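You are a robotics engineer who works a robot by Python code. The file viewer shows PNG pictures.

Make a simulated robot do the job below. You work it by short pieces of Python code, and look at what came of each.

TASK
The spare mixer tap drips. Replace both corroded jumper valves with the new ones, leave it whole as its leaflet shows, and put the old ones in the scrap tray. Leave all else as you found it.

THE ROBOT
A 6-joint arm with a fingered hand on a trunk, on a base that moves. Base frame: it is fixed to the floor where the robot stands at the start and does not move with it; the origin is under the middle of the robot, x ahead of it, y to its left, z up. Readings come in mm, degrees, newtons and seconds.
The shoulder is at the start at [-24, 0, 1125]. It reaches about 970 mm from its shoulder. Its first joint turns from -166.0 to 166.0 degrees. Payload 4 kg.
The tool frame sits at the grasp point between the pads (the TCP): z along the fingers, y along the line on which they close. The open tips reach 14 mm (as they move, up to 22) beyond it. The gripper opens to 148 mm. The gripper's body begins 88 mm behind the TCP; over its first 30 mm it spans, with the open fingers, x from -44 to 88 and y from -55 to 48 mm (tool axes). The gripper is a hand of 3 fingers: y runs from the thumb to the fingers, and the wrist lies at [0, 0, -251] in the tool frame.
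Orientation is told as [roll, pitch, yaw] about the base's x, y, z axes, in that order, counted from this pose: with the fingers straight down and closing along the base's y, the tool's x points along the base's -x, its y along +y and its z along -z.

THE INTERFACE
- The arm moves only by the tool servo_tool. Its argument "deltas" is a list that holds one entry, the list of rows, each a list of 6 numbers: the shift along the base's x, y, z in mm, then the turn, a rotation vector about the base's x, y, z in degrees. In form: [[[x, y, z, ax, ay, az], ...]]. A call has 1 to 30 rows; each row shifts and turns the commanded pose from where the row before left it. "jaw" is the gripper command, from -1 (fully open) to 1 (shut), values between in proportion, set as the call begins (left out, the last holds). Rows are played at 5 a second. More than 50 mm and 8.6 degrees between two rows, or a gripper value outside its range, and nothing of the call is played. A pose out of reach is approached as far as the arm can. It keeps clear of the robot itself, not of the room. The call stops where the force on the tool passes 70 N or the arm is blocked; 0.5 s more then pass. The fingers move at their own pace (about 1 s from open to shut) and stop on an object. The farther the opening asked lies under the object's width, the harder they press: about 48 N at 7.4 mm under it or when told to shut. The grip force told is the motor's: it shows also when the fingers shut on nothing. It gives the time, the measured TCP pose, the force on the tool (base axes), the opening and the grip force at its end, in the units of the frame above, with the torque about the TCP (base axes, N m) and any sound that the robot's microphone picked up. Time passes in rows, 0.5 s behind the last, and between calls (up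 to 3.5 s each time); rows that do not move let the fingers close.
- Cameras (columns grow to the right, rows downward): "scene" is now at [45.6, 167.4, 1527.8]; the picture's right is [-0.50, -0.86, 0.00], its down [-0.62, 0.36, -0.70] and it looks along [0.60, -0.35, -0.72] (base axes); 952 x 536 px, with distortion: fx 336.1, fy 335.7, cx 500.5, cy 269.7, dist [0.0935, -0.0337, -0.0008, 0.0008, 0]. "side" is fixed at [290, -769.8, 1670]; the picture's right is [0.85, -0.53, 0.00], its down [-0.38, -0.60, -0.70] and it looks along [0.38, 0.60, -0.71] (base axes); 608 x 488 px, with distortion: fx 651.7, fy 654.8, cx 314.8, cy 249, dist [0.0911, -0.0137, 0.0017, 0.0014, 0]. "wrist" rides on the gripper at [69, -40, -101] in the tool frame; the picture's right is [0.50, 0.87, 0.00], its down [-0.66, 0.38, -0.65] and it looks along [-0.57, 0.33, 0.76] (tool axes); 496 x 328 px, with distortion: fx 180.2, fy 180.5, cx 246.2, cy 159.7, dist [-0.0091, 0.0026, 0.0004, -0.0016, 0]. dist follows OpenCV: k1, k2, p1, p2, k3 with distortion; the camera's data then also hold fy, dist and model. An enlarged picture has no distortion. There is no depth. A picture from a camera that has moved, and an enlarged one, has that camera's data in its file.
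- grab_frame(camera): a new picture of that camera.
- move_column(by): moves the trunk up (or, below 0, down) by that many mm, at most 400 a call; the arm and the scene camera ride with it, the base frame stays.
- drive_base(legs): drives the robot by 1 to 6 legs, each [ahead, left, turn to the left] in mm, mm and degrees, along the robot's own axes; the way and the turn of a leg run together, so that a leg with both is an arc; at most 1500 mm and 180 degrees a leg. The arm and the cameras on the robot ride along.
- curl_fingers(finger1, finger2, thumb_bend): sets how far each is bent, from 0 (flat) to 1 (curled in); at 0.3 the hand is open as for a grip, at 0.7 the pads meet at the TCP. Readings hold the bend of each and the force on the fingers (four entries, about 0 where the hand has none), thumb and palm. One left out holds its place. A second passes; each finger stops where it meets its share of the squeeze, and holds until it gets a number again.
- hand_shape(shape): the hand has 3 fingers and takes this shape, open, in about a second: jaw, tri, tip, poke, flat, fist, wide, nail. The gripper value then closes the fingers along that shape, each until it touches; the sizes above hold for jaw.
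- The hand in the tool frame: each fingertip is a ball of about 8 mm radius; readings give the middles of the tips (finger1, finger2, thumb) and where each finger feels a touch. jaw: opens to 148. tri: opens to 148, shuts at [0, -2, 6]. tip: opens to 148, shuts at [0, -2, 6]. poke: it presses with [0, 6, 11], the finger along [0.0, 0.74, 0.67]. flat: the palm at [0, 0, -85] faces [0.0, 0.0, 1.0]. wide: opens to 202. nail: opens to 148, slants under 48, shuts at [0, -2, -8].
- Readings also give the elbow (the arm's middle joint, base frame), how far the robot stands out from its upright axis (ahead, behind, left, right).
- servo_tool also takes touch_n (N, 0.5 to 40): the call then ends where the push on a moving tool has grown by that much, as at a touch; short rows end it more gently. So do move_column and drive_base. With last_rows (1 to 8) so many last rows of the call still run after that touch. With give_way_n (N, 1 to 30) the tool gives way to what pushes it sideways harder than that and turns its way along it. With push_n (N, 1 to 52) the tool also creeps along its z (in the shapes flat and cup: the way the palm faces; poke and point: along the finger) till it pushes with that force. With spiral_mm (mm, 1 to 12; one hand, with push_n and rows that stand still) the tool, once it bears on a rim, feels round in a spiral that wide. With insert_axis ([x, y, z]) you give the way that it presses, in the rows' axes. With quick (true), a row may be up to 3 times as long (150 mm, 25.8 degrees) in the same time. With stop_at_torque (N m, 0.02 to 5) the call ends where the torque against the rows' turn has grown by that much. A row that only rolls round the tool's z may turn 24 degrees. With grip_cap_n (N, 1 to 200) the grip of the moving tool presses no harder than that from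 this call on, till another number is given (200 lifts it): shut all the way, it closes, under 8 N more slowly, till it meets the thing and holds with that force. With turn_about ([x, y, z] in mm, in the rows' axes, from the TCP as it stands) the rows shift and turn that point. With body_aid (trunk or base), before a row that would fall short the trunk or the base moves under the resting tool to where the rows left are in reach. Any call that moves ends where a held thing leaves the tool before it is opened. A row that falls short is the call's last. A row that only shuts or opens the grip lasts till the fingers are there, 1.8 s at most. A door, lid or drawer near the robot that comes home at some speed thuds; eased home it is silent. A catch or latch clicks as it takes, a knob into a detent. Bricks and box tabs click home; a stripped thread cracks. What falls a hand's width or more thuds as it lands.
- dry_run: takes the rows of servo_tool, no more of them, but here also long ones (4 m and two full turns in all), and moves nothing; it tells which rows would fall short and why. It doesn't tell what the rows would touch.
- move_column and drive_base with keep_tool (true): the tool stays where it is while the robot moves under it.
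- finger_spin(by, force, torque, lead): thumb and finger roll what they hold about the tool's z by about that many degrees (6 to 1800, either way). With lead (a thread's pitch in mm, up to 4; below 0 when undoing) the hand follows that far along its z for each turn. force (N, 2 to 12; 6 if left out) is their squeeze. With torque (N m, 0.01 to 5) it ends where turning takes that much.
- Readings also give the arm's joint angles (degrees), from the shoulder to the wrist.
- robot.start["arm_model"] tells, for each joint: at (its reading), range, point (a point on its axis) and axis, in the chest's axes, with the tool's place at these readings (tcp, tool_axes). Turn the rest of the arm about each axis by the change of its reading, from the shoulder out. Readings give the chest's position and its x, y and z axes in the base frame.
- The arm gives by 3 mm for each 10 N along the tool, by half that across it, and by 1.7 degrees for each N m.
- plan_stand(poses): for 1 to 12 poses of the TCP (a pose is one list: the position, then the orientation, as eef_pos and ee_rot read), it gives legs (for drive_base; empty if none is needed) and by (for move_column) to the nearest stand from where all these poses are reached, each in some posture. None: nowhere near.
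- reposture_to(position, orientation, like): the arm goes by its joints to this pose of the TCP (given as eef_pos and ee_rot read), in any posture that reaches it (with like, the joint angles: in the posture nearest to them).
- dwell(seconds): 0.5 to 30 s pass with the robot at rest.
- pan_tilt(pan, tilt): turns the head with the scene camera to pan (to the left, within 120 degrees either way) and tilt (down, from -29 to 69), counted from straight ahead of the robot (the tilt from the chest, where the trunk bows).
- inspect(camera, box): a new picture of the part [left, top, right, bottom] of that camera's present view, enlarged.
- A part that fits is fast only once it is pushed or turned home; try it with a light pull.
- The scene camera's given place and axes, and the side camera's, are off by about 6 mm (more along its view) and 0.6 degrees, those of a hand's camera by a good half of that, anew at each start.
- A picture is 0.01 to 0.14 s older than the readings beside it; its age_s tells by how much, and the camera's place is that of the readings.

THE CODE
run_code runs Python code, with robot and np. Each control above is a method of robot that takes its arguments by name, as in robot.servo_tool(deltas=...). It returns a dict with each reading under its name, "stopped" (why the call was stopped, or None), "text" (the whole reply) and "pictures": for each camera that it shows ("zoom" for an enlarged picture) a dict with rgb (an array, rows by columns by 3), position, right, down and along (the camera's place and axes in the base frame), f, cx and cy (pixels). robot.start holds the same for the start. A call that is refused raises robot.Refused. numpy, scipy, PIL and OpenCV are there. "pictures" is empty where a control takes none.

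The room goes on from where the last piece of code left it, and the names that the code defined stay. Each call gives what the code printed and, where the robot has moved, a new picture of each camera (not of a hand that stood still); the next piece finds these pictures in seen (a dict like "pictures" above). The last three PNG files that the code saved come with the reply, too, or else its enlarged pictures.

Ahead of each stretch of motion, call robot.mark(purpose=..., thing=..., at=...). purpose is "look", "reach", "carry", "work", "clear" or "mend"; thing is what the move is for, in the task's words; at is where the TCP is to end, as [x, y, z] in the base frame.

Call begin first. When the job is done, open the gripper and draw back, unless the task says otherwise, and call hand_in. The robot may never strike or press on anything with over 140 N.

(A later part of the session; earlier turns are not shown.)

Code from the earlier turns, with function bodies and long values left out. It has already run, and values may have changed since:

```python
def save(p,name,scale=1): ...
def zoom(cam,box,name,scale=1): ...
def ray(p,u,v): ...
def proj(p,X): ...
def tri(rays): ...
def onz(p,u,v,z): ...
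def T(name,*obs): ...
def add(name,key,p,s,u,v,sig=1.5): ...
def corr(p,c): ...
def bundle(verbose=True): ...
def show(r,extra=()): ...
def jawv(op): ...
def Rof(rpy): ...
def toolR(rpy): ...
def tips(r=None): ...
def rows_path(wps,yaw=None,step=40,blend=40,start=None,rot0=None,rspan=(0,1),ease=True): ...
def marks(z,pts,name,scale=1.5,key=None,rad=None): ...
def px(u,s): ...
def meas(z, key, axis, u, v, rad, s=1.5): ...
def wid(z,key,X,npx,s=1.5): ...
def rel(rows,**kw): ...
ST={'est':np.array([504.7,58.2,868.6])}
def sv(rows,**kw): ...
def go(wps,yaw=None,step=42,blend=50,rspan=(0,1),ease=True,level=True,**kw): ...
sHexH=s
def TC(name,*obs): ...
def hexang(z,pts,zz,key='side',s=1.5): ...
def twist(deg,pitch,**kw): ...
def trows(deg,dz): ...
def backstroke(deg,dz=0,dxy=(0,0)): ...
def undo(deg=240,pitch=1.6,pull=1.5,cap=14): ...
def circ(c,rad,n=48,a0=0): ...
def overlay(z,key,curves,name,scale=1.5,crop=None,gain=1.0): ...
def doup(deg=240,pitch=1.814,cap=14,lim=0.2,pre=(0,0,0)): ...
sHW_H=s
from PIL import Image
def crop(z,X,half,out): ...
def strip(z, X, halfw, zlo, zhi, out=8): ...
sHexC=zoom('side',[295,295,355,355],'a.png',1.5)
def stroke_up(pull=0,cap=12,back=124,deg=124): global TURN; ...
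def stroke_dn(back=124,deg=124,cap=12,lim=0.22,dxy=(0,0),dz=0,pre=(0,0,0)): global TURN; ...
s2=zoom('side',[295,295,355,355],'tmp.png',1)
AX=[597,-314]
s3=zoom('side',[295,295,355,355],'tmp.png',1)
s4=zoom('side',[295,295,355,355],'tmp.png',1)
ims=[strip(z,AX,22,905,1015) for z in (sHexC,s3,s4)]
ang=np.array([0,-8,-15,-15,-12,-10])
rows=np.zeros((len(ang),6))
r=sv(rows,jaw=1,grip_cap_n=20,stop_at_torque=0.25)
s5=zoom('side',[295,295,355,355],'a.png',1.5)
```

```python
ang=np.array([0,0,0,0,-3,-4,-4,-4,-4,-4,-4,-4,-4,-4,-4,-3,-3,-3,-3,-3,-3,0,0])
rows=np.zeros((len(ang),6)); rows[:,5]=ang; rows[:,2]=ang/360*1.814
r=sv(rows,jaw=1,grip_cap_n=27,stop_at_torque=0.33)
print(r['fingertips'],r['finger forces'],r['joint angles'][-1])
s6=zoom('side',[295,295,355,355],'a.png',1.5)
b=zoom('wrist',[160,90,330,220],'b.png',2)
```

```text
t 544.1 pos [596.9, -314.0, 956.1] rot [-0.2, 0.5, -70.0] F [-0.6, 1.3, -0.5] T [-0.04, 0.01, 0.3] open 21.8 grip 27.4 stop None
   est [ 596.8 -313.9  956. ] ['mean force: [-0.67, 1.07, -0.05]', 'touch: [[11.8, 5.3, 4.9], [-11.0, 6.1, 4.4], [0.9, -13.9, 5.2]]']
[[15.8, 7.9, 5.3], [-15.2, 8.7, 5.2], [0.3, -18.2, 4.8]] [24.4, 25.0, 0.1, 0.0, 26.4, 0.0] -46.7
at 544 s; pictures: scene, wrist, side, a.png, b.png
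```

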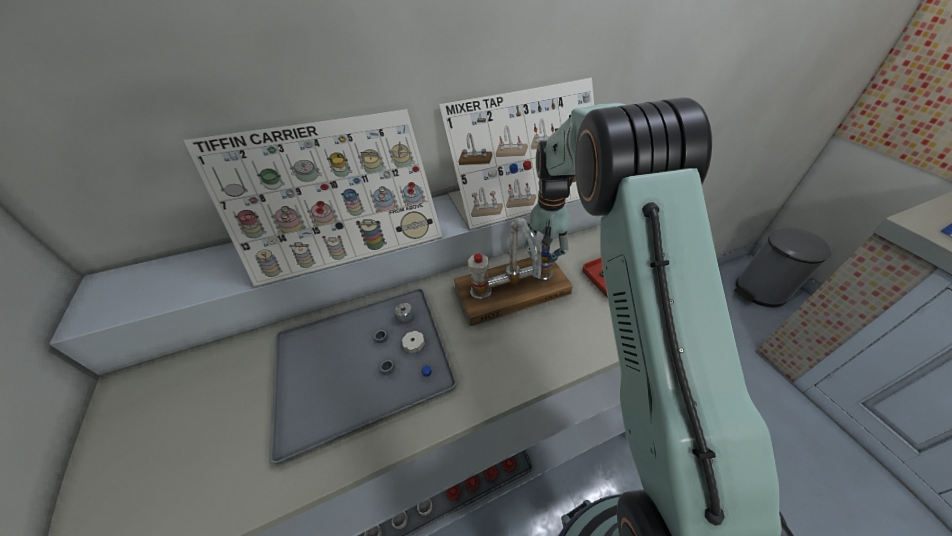

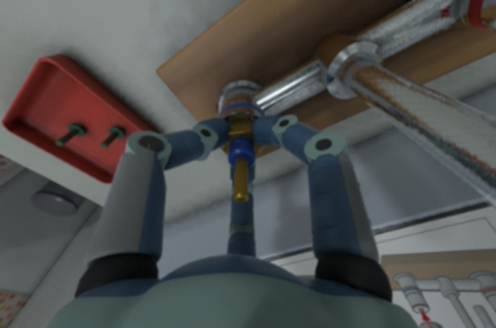

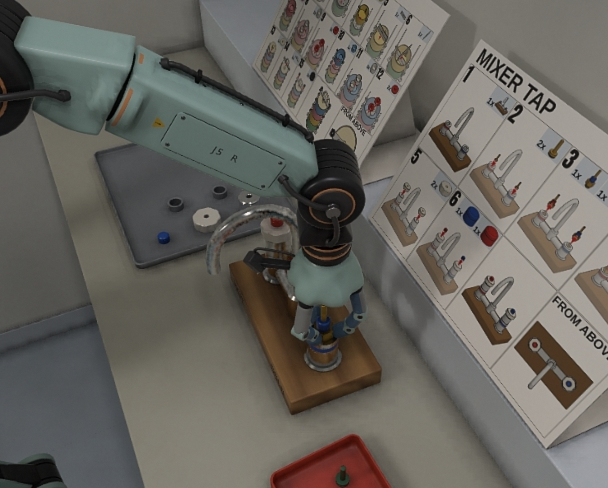

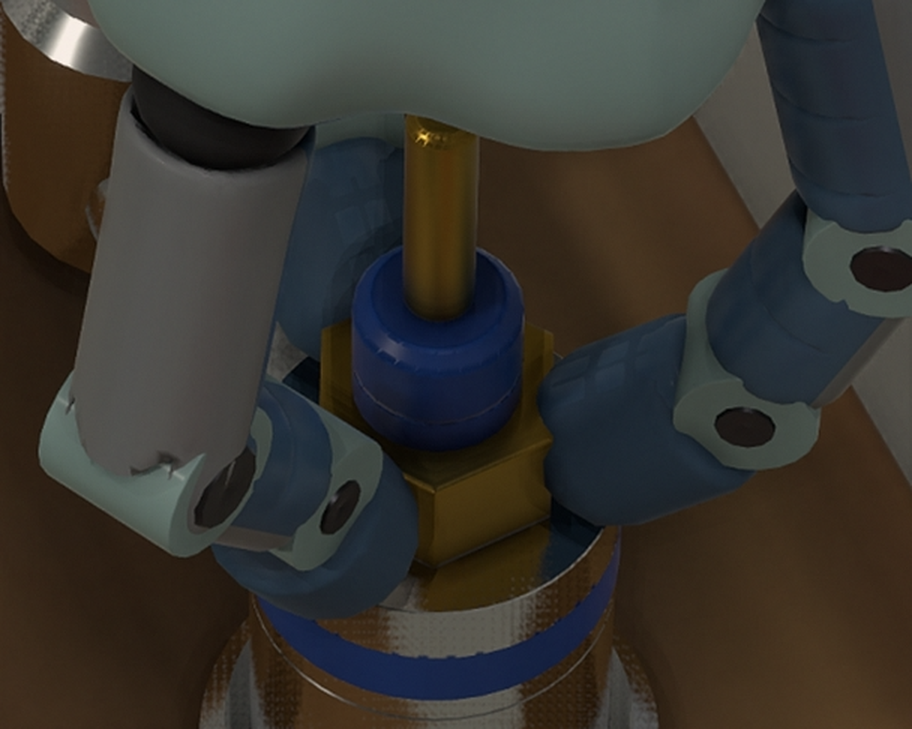

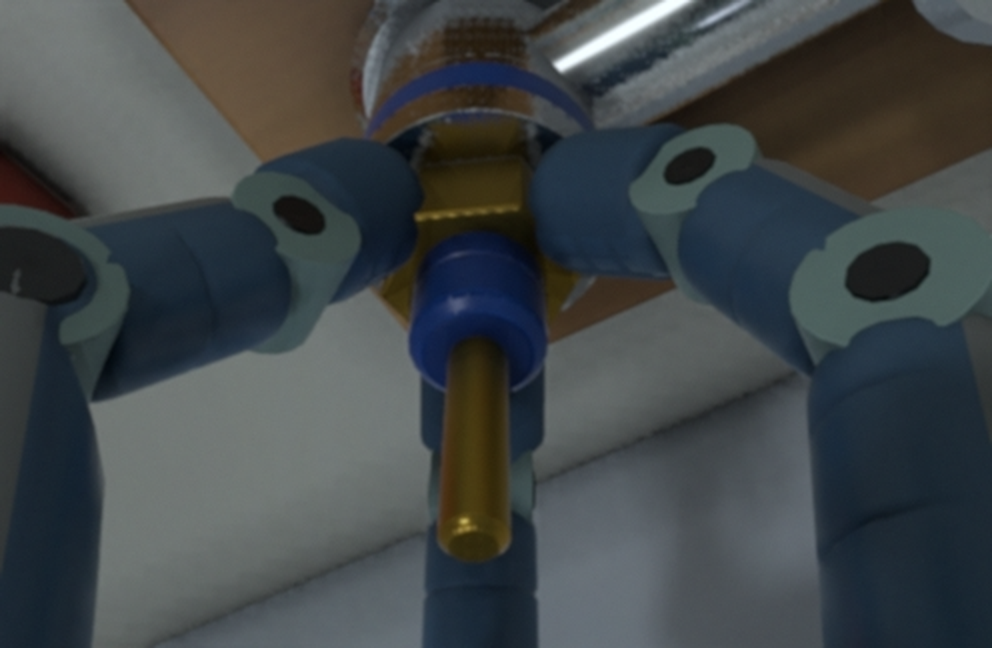

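```python
h0=hexang(s6,[(436,488),(552,334),(322,326)],954.5)
ang=np.array([-1.5]*6+[0,0])
rows=np.zeros((len(ang),6)); rows[:,5]=ang
r=sv(rows,jaw=1,grip_cap_n=28,stop_at_torque=0.13)
print(r['fingertips'],r['finger forces'],r['joint angles'][-1])
s7=zoom('side',[295,295,355,355],'a.png',1.5)
b=zoom('wrist',[160,90,330,220],'b.png',2)
```

```text
hex centre [ 597.2 -313.8] vertex at 56.28841909578744 res [-0.3 -0.2  0.1  0.2 -0.2  0. ]
t 545.3 pos [596.8, -313.9, 955.9] rot [-0.2, 0.1, -72.9] F [-1.6, 1.1, -0.3] T [-0.03, 0.03, 0.37] open 22.2 grip 27.5 stop stopped in row 4: the torque grew by the amount asked; the commanded pose is now the measured one
   est [ 596.8 -313.9  955.9] ['touch: [[11.4, 7.4, 4.7], [-11.4, 5.2, 5.0], [0.9, -13.6, 5.3]]']
[[15.8, 7.9, 5.3], [-15.2, 8.7, 5.2], [0.4, -16.8, 5.1]] [25.1, 26.6, 0.0, 0.1, 28.2, 0.0] -43.7
at 545 s; pictures: scene, wrist, side, a.png, b.png
```

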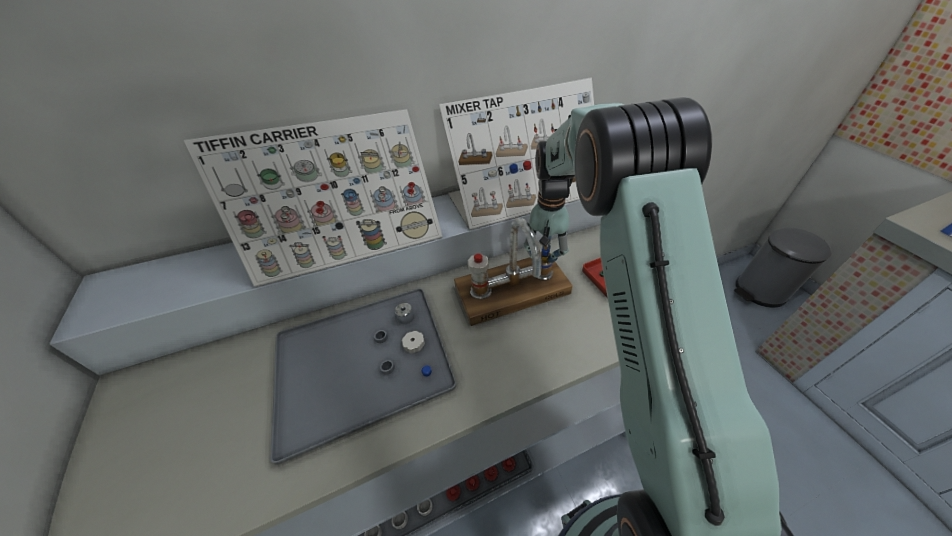

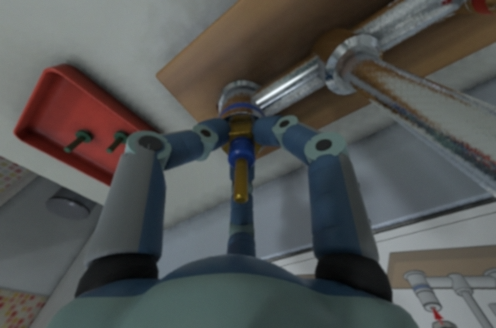

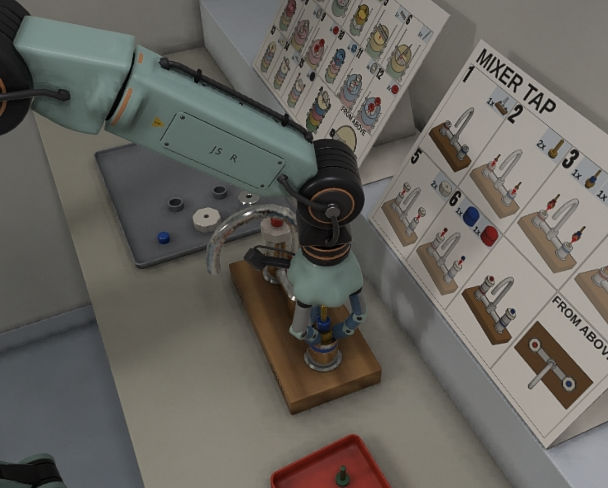

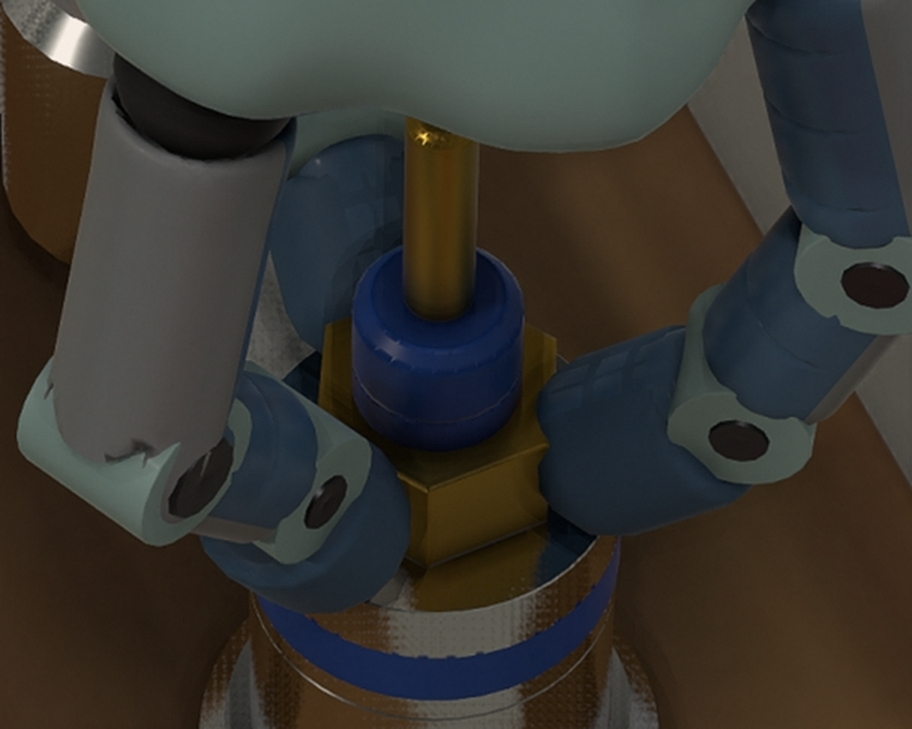

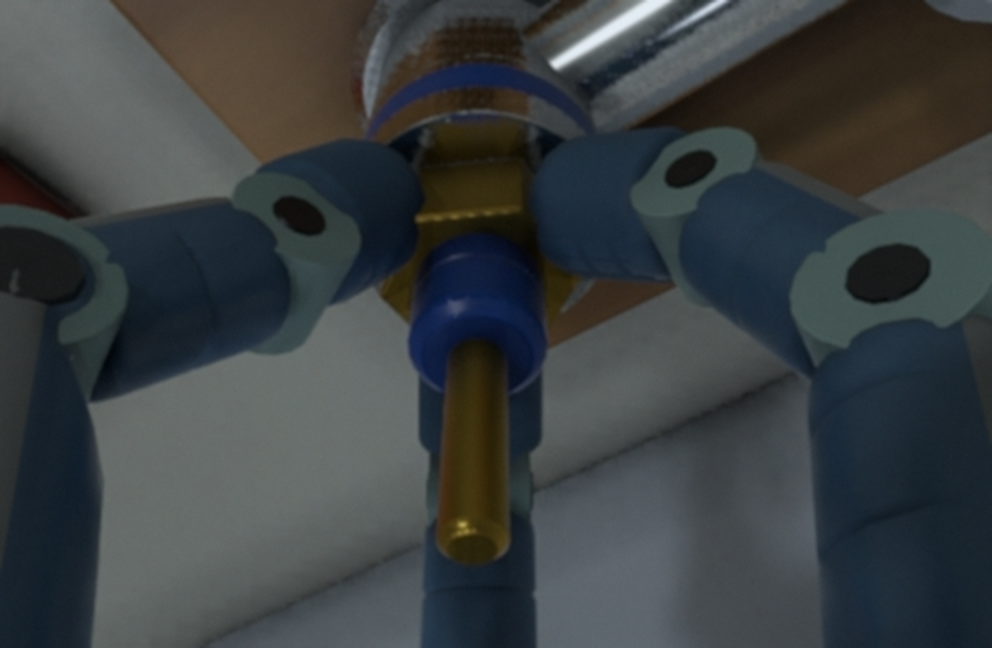

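```python
h1=hexang(s7,[(429,489),(556,338),(326,323)],954.5)
import cv2
def prof(z,X,zlo,zhi,hw=2.5):
    S=strip(z,X,hw,zlo,zhi,out=40).astype(float); return S.mean(1)
def shiftz(za,Xa,zb,Xb,zlo,zhi):
    A=prof(za,Xa,zlo,zhi); B=prof(zb,Xb,zlo,zhi)
    f=lambda P:(lambda g:(g-g.mean())/g.std())(cv2.GaussianBlur(np.diff(np.log(P+8),axis=0),(1,0),0,sigmaY=4).ravel())
    A=f(A).reshape(-1,3);B=f(B).reshape(-1,3)
    sc=[(A[40:-40]*B[40+k:len(B)-40+k]).sum() for k in range(-39,40)]
    return (np.argmax(sc)-39)/40
for nm,z in (('s4',s4),('s5',s5),('s6',s6),('s7',s7)):
    print(nm,'lower than at first by',shiftz(sHexC,AX,z,AX,940,970),'band',shiftz(sHexC,AX,z,AX,895,914))
HX0=[615.6,-131.8];HX1=[624.6,-139.8]
print('hot',shiftz(sHexH,HX0,sHW_H,HX1,942,970),shiftz(sHexH,HX0,sHW_H,HX1,897,920))
ims=[strip(z,AX,18,912,955,out=16) for z in (sHexC,s7)]
Image.fromarray(np.clip(np.hstack(ims)*1.8,0,255).astype('uint8')).save('a.png')
```

```text
hex centre [ 597.2 -313.9] vertex at 53.61983245865497 res [-0.2 -0.1  0.   0.1 -0.1  0.1]
s4 lower than at first by -0.6 band 0.0
s5 lower than at first by -0.45 band 0.075
s6 lower than at first by -0.05 band 0.0
s7 lower than at first by -0.075 band 0.0
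hot -0.15 -0.05
at 545 s; pictures: a.png
```

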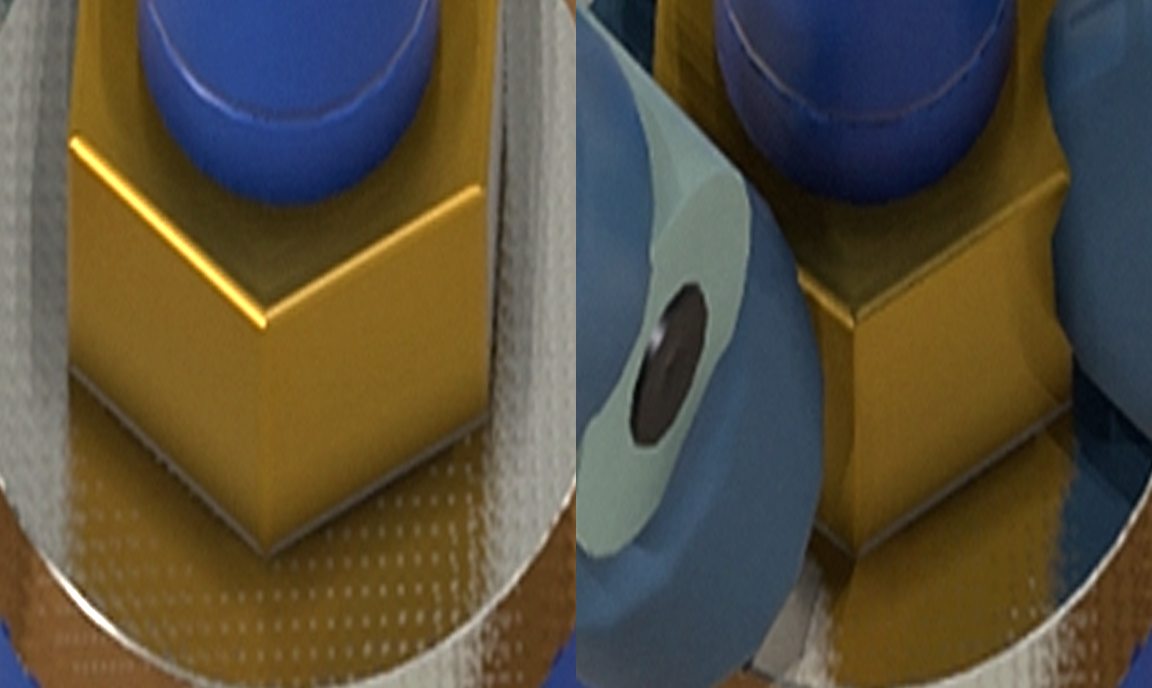

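```python
ang=np.array([-1.5]*3+[0,0])
rows=np.zeros((len(ang),6)); rows[:,5]=ang
r=sv(rows,jaw=1,grip_cap_n=28,stop_at_torque=0.13)
print(r['fingertips'],r['finger forces'],r['joint angles'][-1])
s8=zoom('side',[295,295,355,355],'a.png',1.5)
print(shiftz(sHexC,AX,s8,AX,940,970),shiftz(sHexC,AX,s8,AX,895,914))
```

```text
t 546.5 pos [596.7, -313.3, 954.2] rot [-0.1, 0.2, -74.7] F [-0.3, 0.1, -0.4] T [-0.01, -0.01, 0.39] open 22.5 grip 28.0 stop stopped in row 4: the torque grew by the amount asked; the commanded pose is now the measured one
   est [ 596.8 -313.7  954.2] ['touch: [[12.1, 5.8, 4.7], [-10.4, 5.9, 5.3], [1.1, -12.9, 5.2]]']
[[15.8, 7.9, 5.3], [-15.2, 8.7, 5.2], [0.4, -16.8, 5.1]] [27.4, 27.5, 0.0, 0.0, 29.3, 0.0] -41.8
-0.05 0.0
at 546 s; pictures: scene, wrist, side, a.png
```

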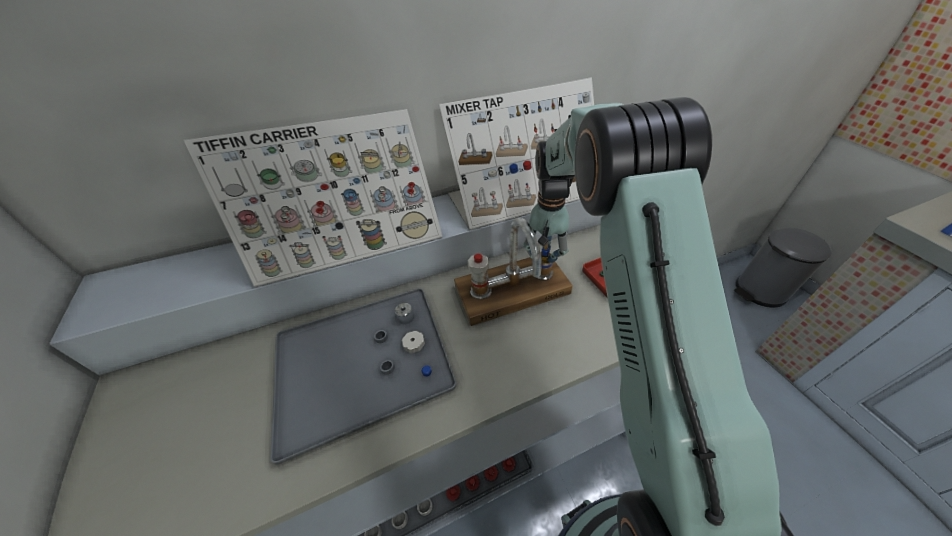

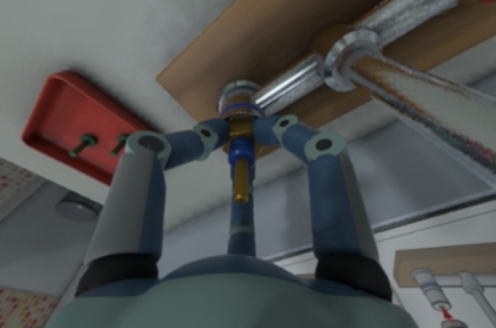

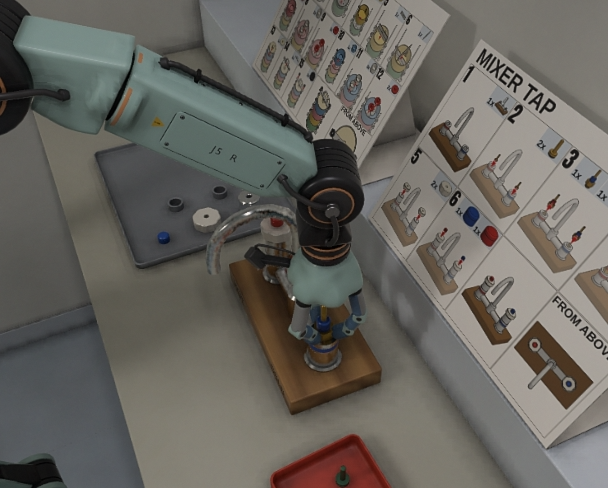

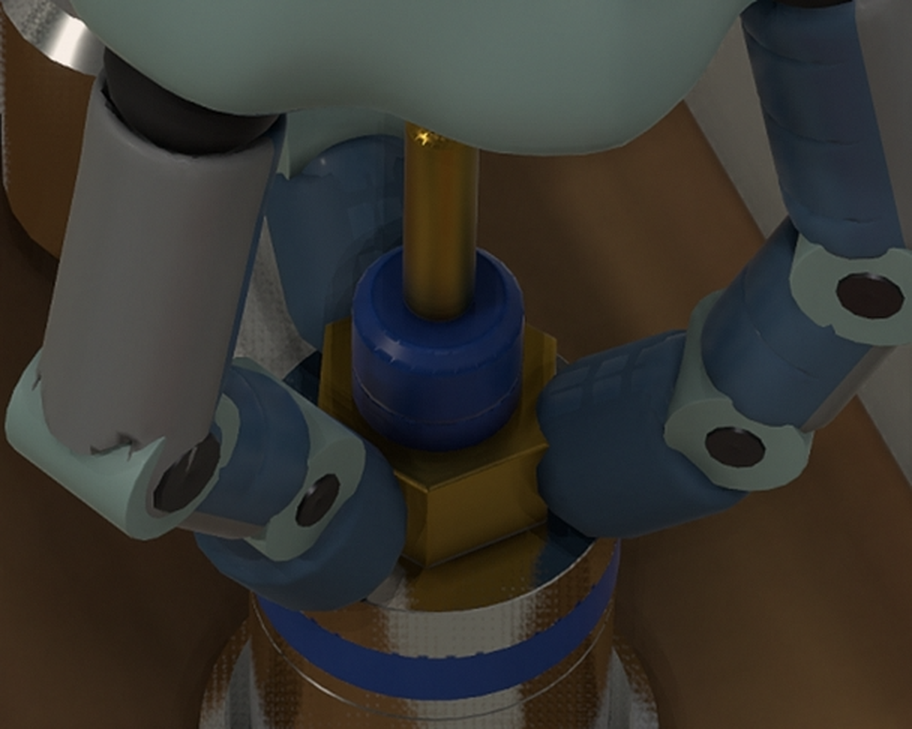

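```python
ST['est']=np.array([596.8,-313.8,955.3])
robot.mark(purpose='clear',thing='blue headwork',at=[596.8,-313.8,990])
r=sv([[0,0,0,0,0,1],[0,0,3,0,0,4],[0,0,12,0,0,5],[0,0,20,0,0,2.7]],op=42)
robot.mark(purpose='reach',thing='cold shroud',at=[668.2,48.5,881.4])
r=go([[596.8,-313.8,1160],[645,-100,1160],[668.2,48.5,1010],[668.2,48.5,906]],yaw=-61.8,blend=60,step=45,op=52)
print(r['fingertips'])
b=zoom('wrist',[160,90,330,220],'b.png',2)
sHomeC=zoom('side',[295,295,355,355],'a.png',1.5)
c=zoom('scene',[375,285,435,335],'c.png',1.2)
```

```text
t 548.3 pos [595.2, -313.4, 988.6] rot [-0.2, 0.0, -63.2] F [0.2, 0.2, 0.5] T [-0.03, 0.03, 0.0] open 43.9 grip 0.1 stop None
   est [ 596.3 -313.7  989.8] []
t 552.2 pos [667.5, 48.9, 904.5] rot [-0.3, -0.1, -61.8] F [0.7, -1.0, 0.1] T [-0.04, 0.0, 0.03] open 52.6 grip 0.1 stop None
   est [668.   48.6 905.5] []
[[28.3, 17.4, 5.9], [-29.2, 16.7, 5.6], [-0.6, -33.8, 5.9]]
at 552 s; pictures: scene, wrist, side, b.png, a.png, c.png
```

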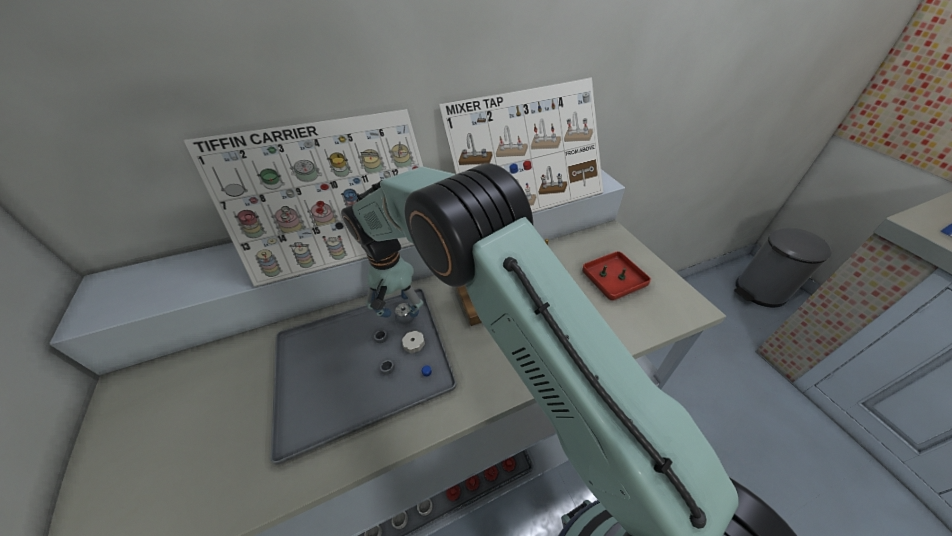

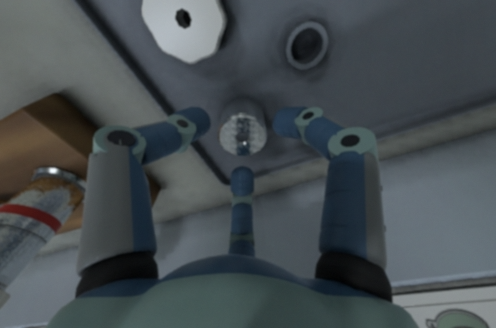

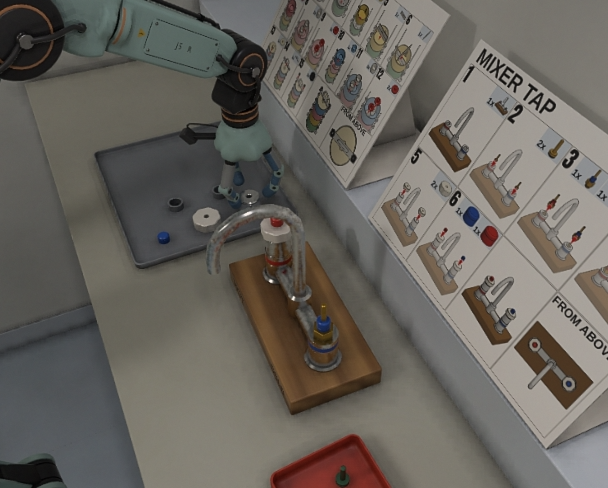

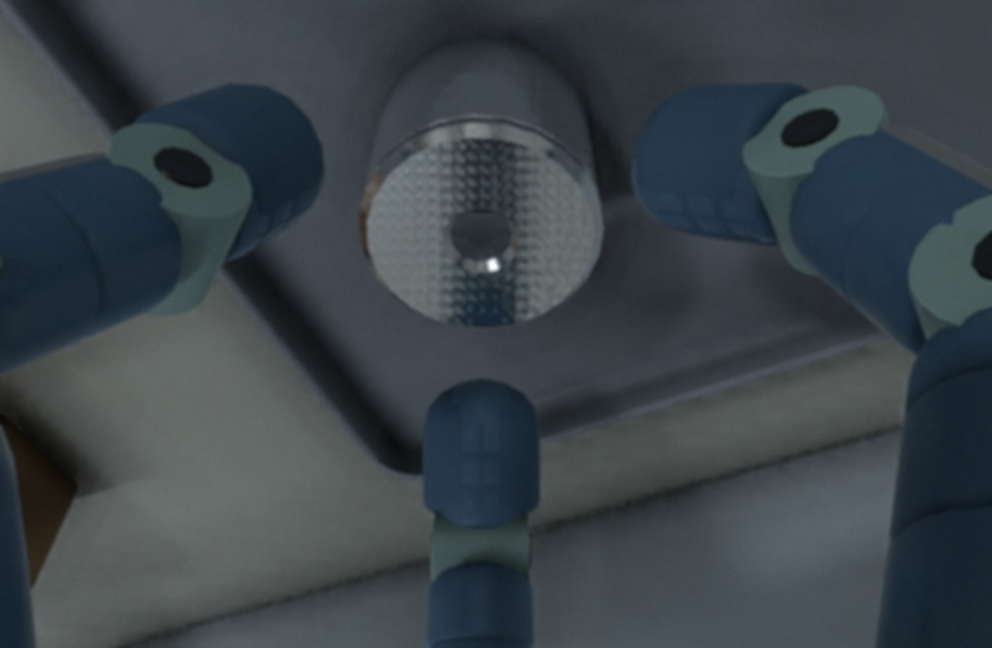

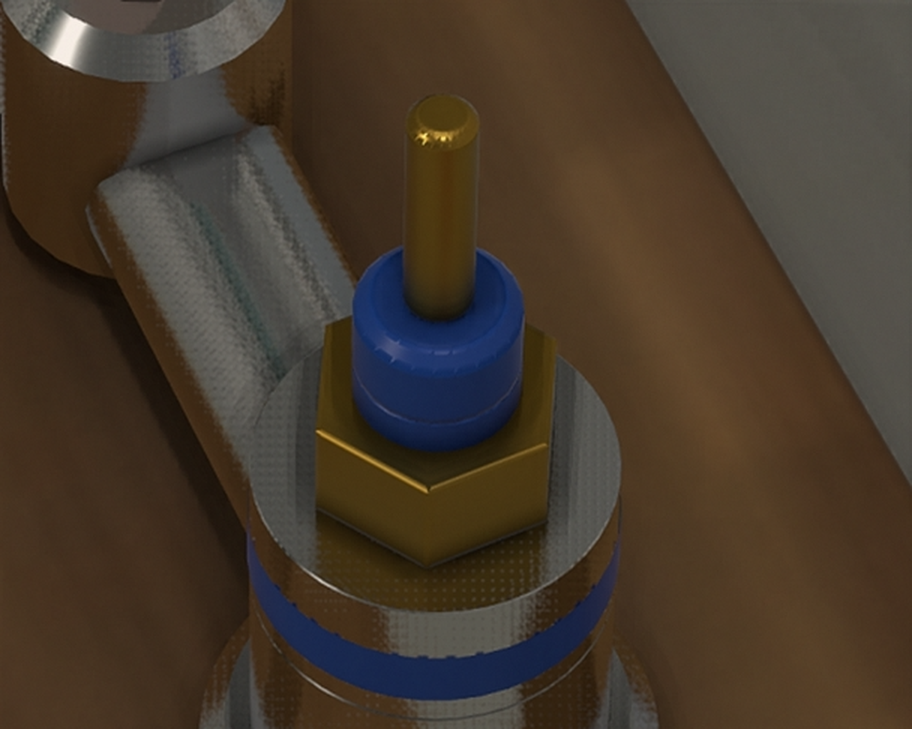

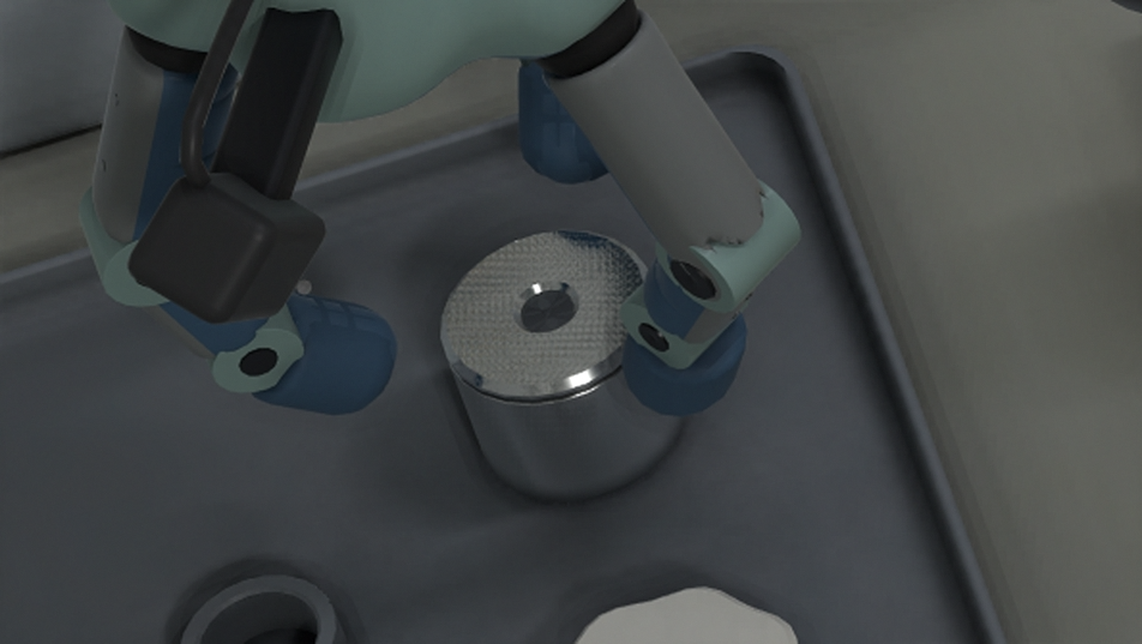

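```python
robot.mark(purpose='reach',thing='cold shroud',at=[668.8,48.2,881.5])
r=sv([[0.8,-0.4,-6],[0,0,-10],[0,0,-6],[0,0,-1.8]],op=47)
r=sv([[0,0,0]]*4,jaw=1,grip_cap_n=14)
print(r['fingertips'],r['finger forces'])
c=zoom('wrist',[160,90,330,220],'c.png',2)
if min(r['finger forces'][0],r['finger forces'][1],r['finger forces'][4])>4:
    robot.mark(purpose='carry',thing='cold shroud',at=[597.1,-313.9,967.5])
    x,y=ST['est'][:2]
    r=go([[x,y,1010],[645,-100,1168],[597.1,-313.9,1168],[597.1,-313.9,1003]],blend=60,step=45)
    print(r['fingertips'],r['finger forces'])
b=zoom('wrist',[160,90,330,220],'b.png',2)
sSh2=zoom('side',[275,255,375,355],'a.png',1.5)
cSh2=zoom('scene',[515,215,585,285],'c.png',1.2)
```

```text
t 553.2 pos [670.1, 47.6, 881.2] rot [-0.3, -0.1, -61.8] F [-0.6, 0.1, 0.1] T [0.01, -0.01, -0.03] open 48.4 grip 0.1 stop None
   est [669.2  48.  881.6] []
t 554.6 pos [670.0, 47.7, 881.3] rot [-0.3, -0.1, -61.8] F [0.2, 0.5, 0.1] T [0.01, 0.03, 0.02] open 33.7 grip 14.2 stop None
   est [669.4  47.9 881.5] ['mean force: [0.1, -0.05, 0.37]', 'touch: [[16.4, 10.1, 5.9], [-16.4, 8.6, 5.3], [-0.5, -19.0, 5.8]]']
[[20.8, 12.0, 6.3], [-20.9, 12.0, 6.3], [0.3, -24.1, 6.1]] [12.3, 12.7, 0.0, 0.0, 12.6, 0.0]
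t 558.5 pos [595.7, -314.6, 1002.8] rot [0.2, 0.2, -61.8] F [-0.9, -0.2, 0.3] T [-0.03, 0.02, -0.01] open 33.7 grip 13.9 stop None
   est [ 596.7 -314.1 1002.9] ['touch: [[17.1, 9.9, 5.0], [-16.1, 8.5, 5.5], [-0.7, -18.6, 6.3]]']
[[20.8, 11.9, 4.9], [-20.9, 12.0, 6.3], [0.3, -24.1, 6.1]] [12.2, 12.8, 0.0, 0.1, 12.4, 0.0]
at 558 s; pictures: scene, wrist, side, b.png, a.png, c.png
```

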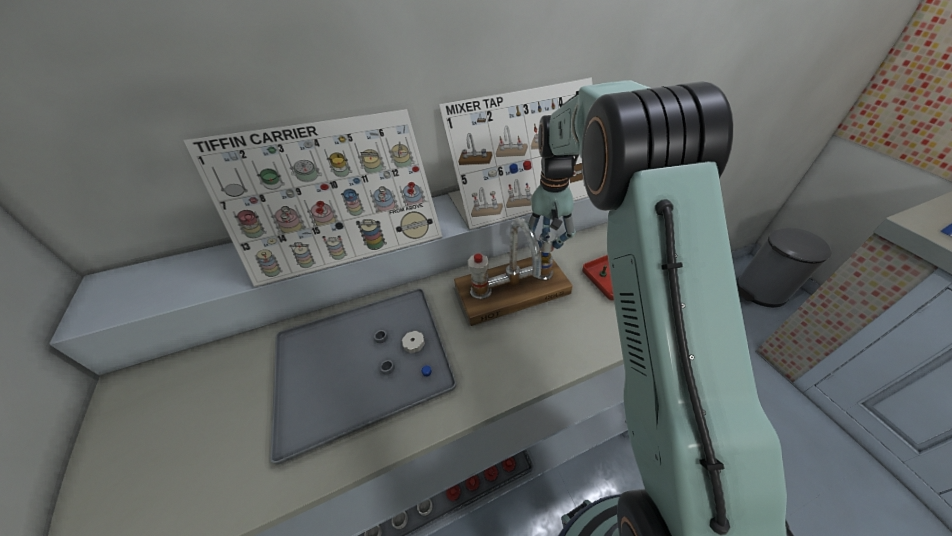

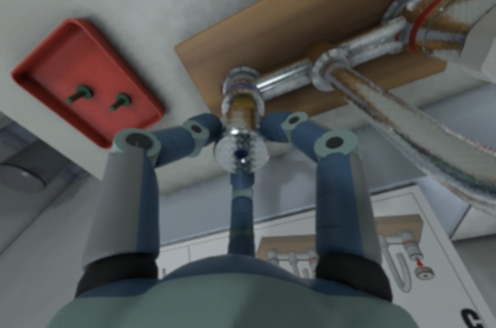

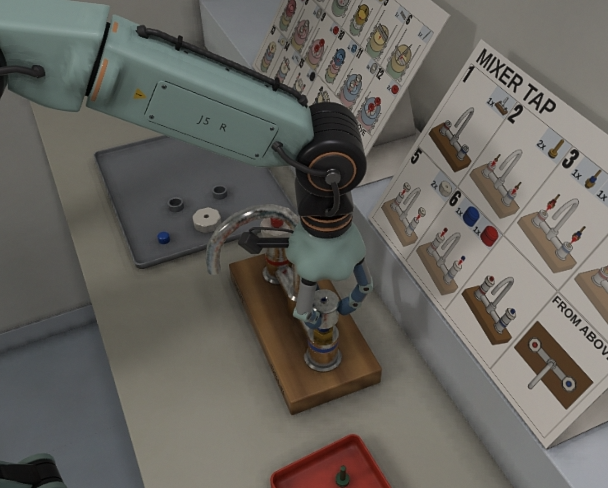

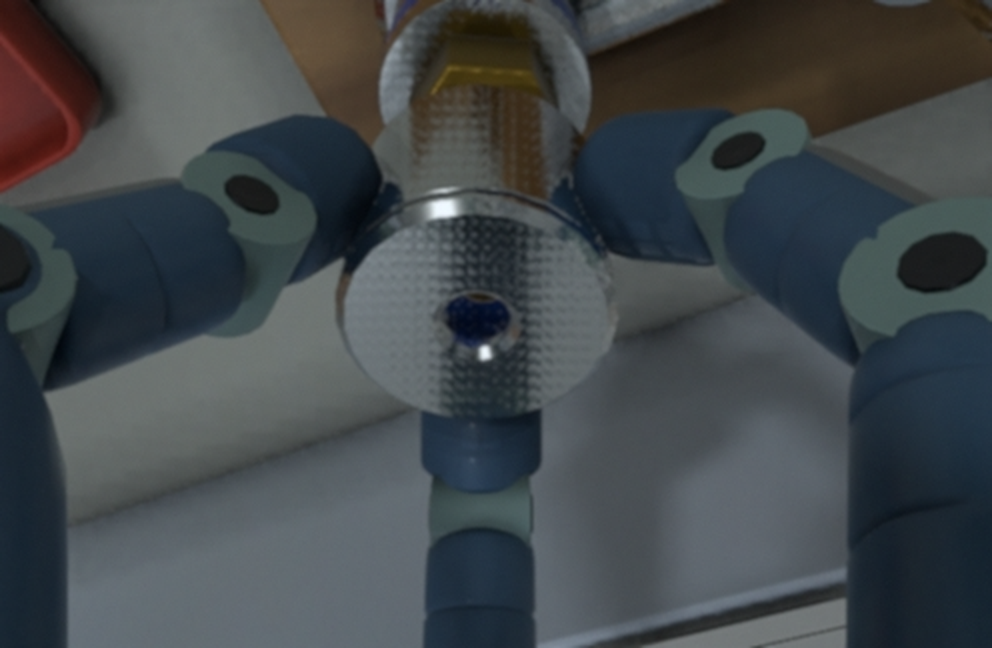

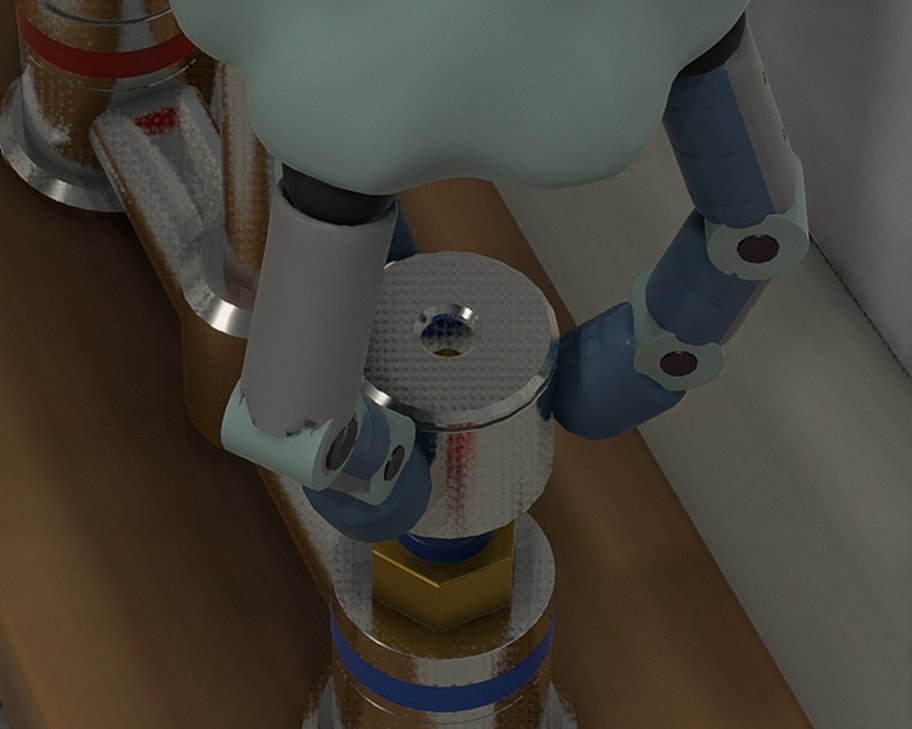

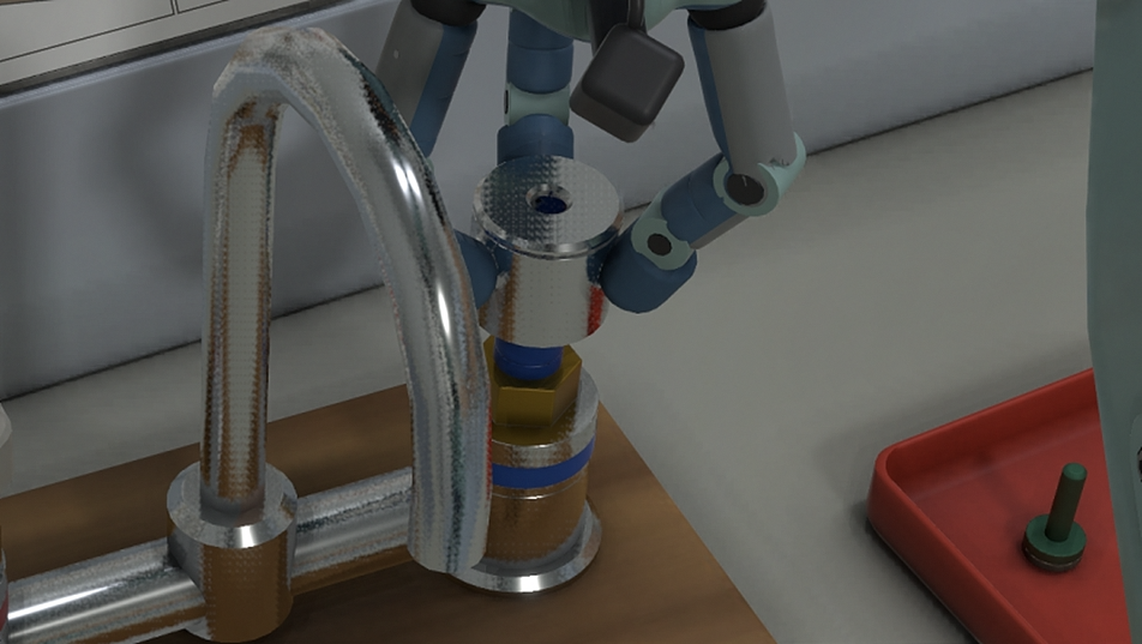

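```python
r=sv([[0.6,0.8,-1.5],[0,0,-2.5],[0,0,-3],[0,0,-4],[0,0,-5],[0,0,-5],[0,0,-5],[0,0,-4],[0,0,-2.5],[0,0,-1.5],[0,0,-1],[0,0,-1],[0,0,-0.7],[0,0,0]],touch_n=3)
print(r['fingertips'],r['finger forces'])
b=zoom('wrist',[160,90,330,220],'b.png',2)
a=zoom('side',[275,255,375,355],'a.png',1.5)
```

```text
t 561.4 pos [596.8, -312.4, 966.5] rot [0.2, 0.2, -61.8] F [0.3, 0.3, -1.1] T [-0.01, -0.02, 0.01] open 34.5 grip 13.9 stop None
   est [ 597.1 -313.   966.3] ['touch: [[17.3, 8.9, 4.8], [-15.5, 10.0, 5.8], [-0.5, -18.5, 5.1]]']
[[21.6, 12.0, 4.8], [-20.1, 12.6, 6.1], [0.6, -24.2, 4.7]] [13.3, 12.7, 0.0, 0.0, 13.3, 0.0]
at 561 s; pictures: scene, wrist, side, b.png, a.png
```

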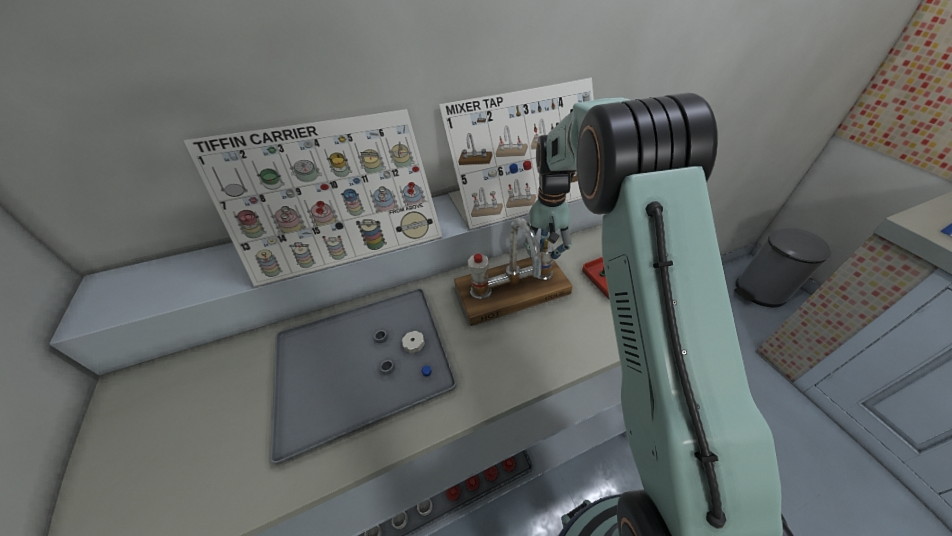

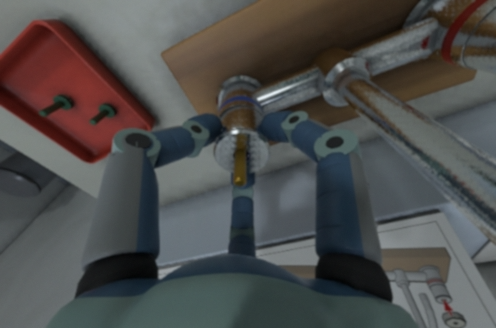

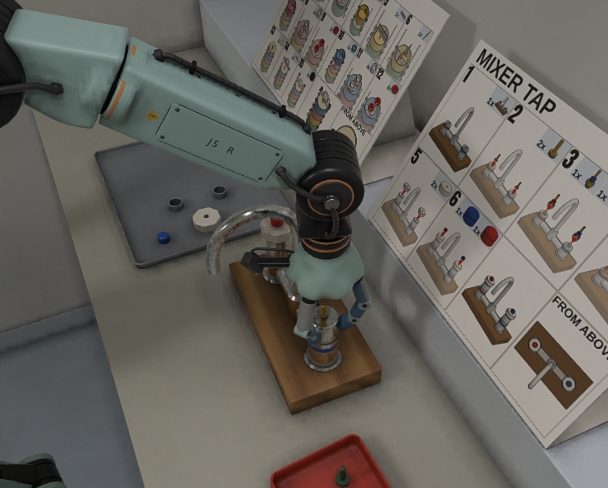

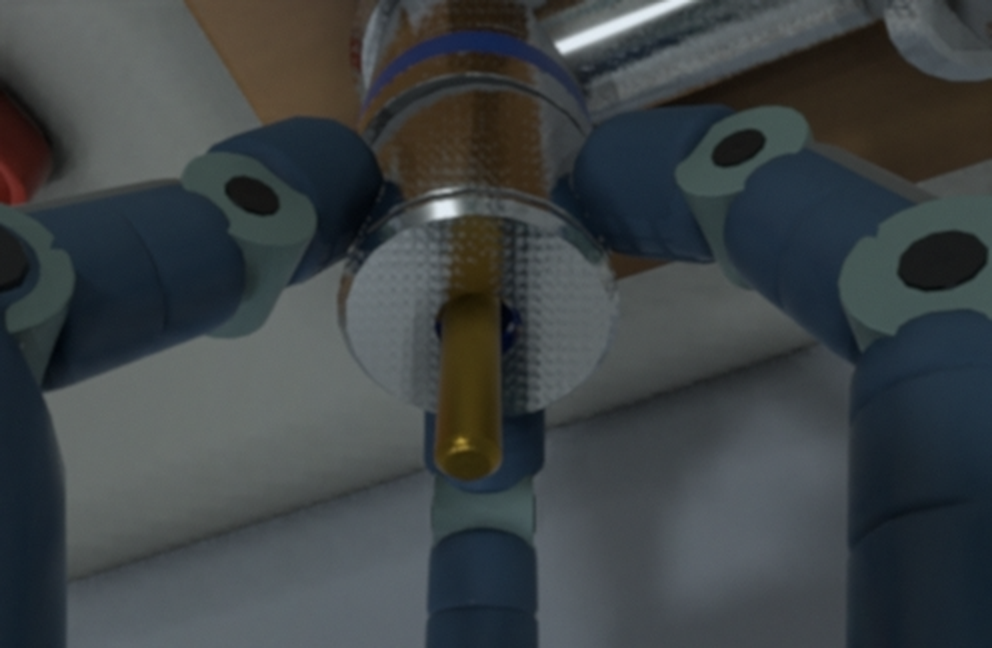

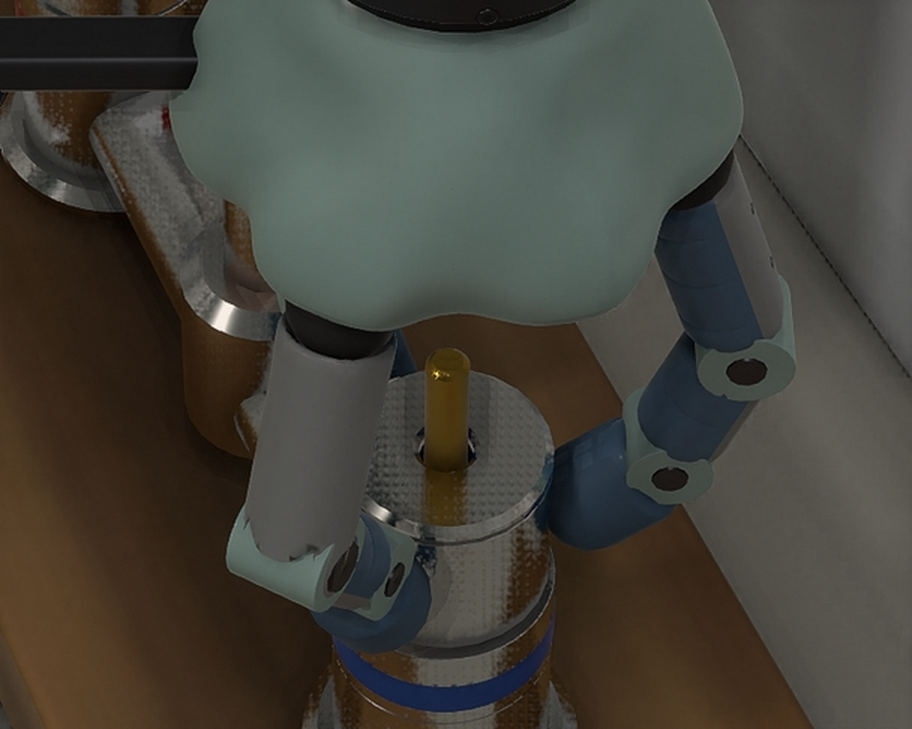

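```python
r=sv([[-0.4,-0.7,-0.6],[0,0,-0.6],[0,0,0]],touch_n=3)
ST['est']=np.array([596.8,-313.6,966.0])
robot.mark(purpose='clear',thing='cold shroud',at=[596.8,-313.6,1000])
r=sv([[0,0,0],[0,0,3],[0,0,12],[0,0,20]],op=50)
robot.mark(purpose='reach',thing='cold handle',at=[587.8,58,869.2])
r=go([[596.8,-313.6,1160],[590,-100,1160],[587.8,58,1000],[587.8,58,890]],blend=60,step=45,op=62)
print(r['fingertips'])
b=zoom('wrist',[160,90,330,220],'b.png',2)
sShSeatC=zoom('side',[275,255,375,355],'a.png',1.5)
c=zoom('side',[176,190,236,240],'c.png',1.2)
```

```text
t 562.2 pos [597.2, -313.3, 965.5] rot [0.2, 0.1, -61.8] F [-0.4, -0.3, 2.1] T [-0.04, 0.01, 0.01] open 34.5 grip 14.1 stop None
   est [ 596.9 -313.6  965.2] ['touch: [[16.8, 9.7, 4.8], [-16.1, 9.9, 5.0], [0.6, -19.2, 4.2]]']
t 564.1 pos [596.2, -312.9, 1000.8] rot [0.2, 0.1, -61.8] F [-0.3, 0.3, 1.7] T [0.01, 0.03, -0.02] open 51.8 grip 0.2 stop None
   est [ 596.6 -313.4 1000.9] []
t 568.0 pos [588.4, 60.4, 888.3] rot [0.2, 0.2, -61.8] F [-0.3, 0.4, -0.6] T [0.0, 0.0, 0.0] open 62.8 grip 0.0 stop None
   est [588.   58.7 889.5] []
[[33.4, 19.8, 6.1], [-34.2, 19.9, 5.6], [0.5, -38.9, 6.4]]
at 568 s; pictures: scene, wrist, side, b.png, a.png, c.png
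```

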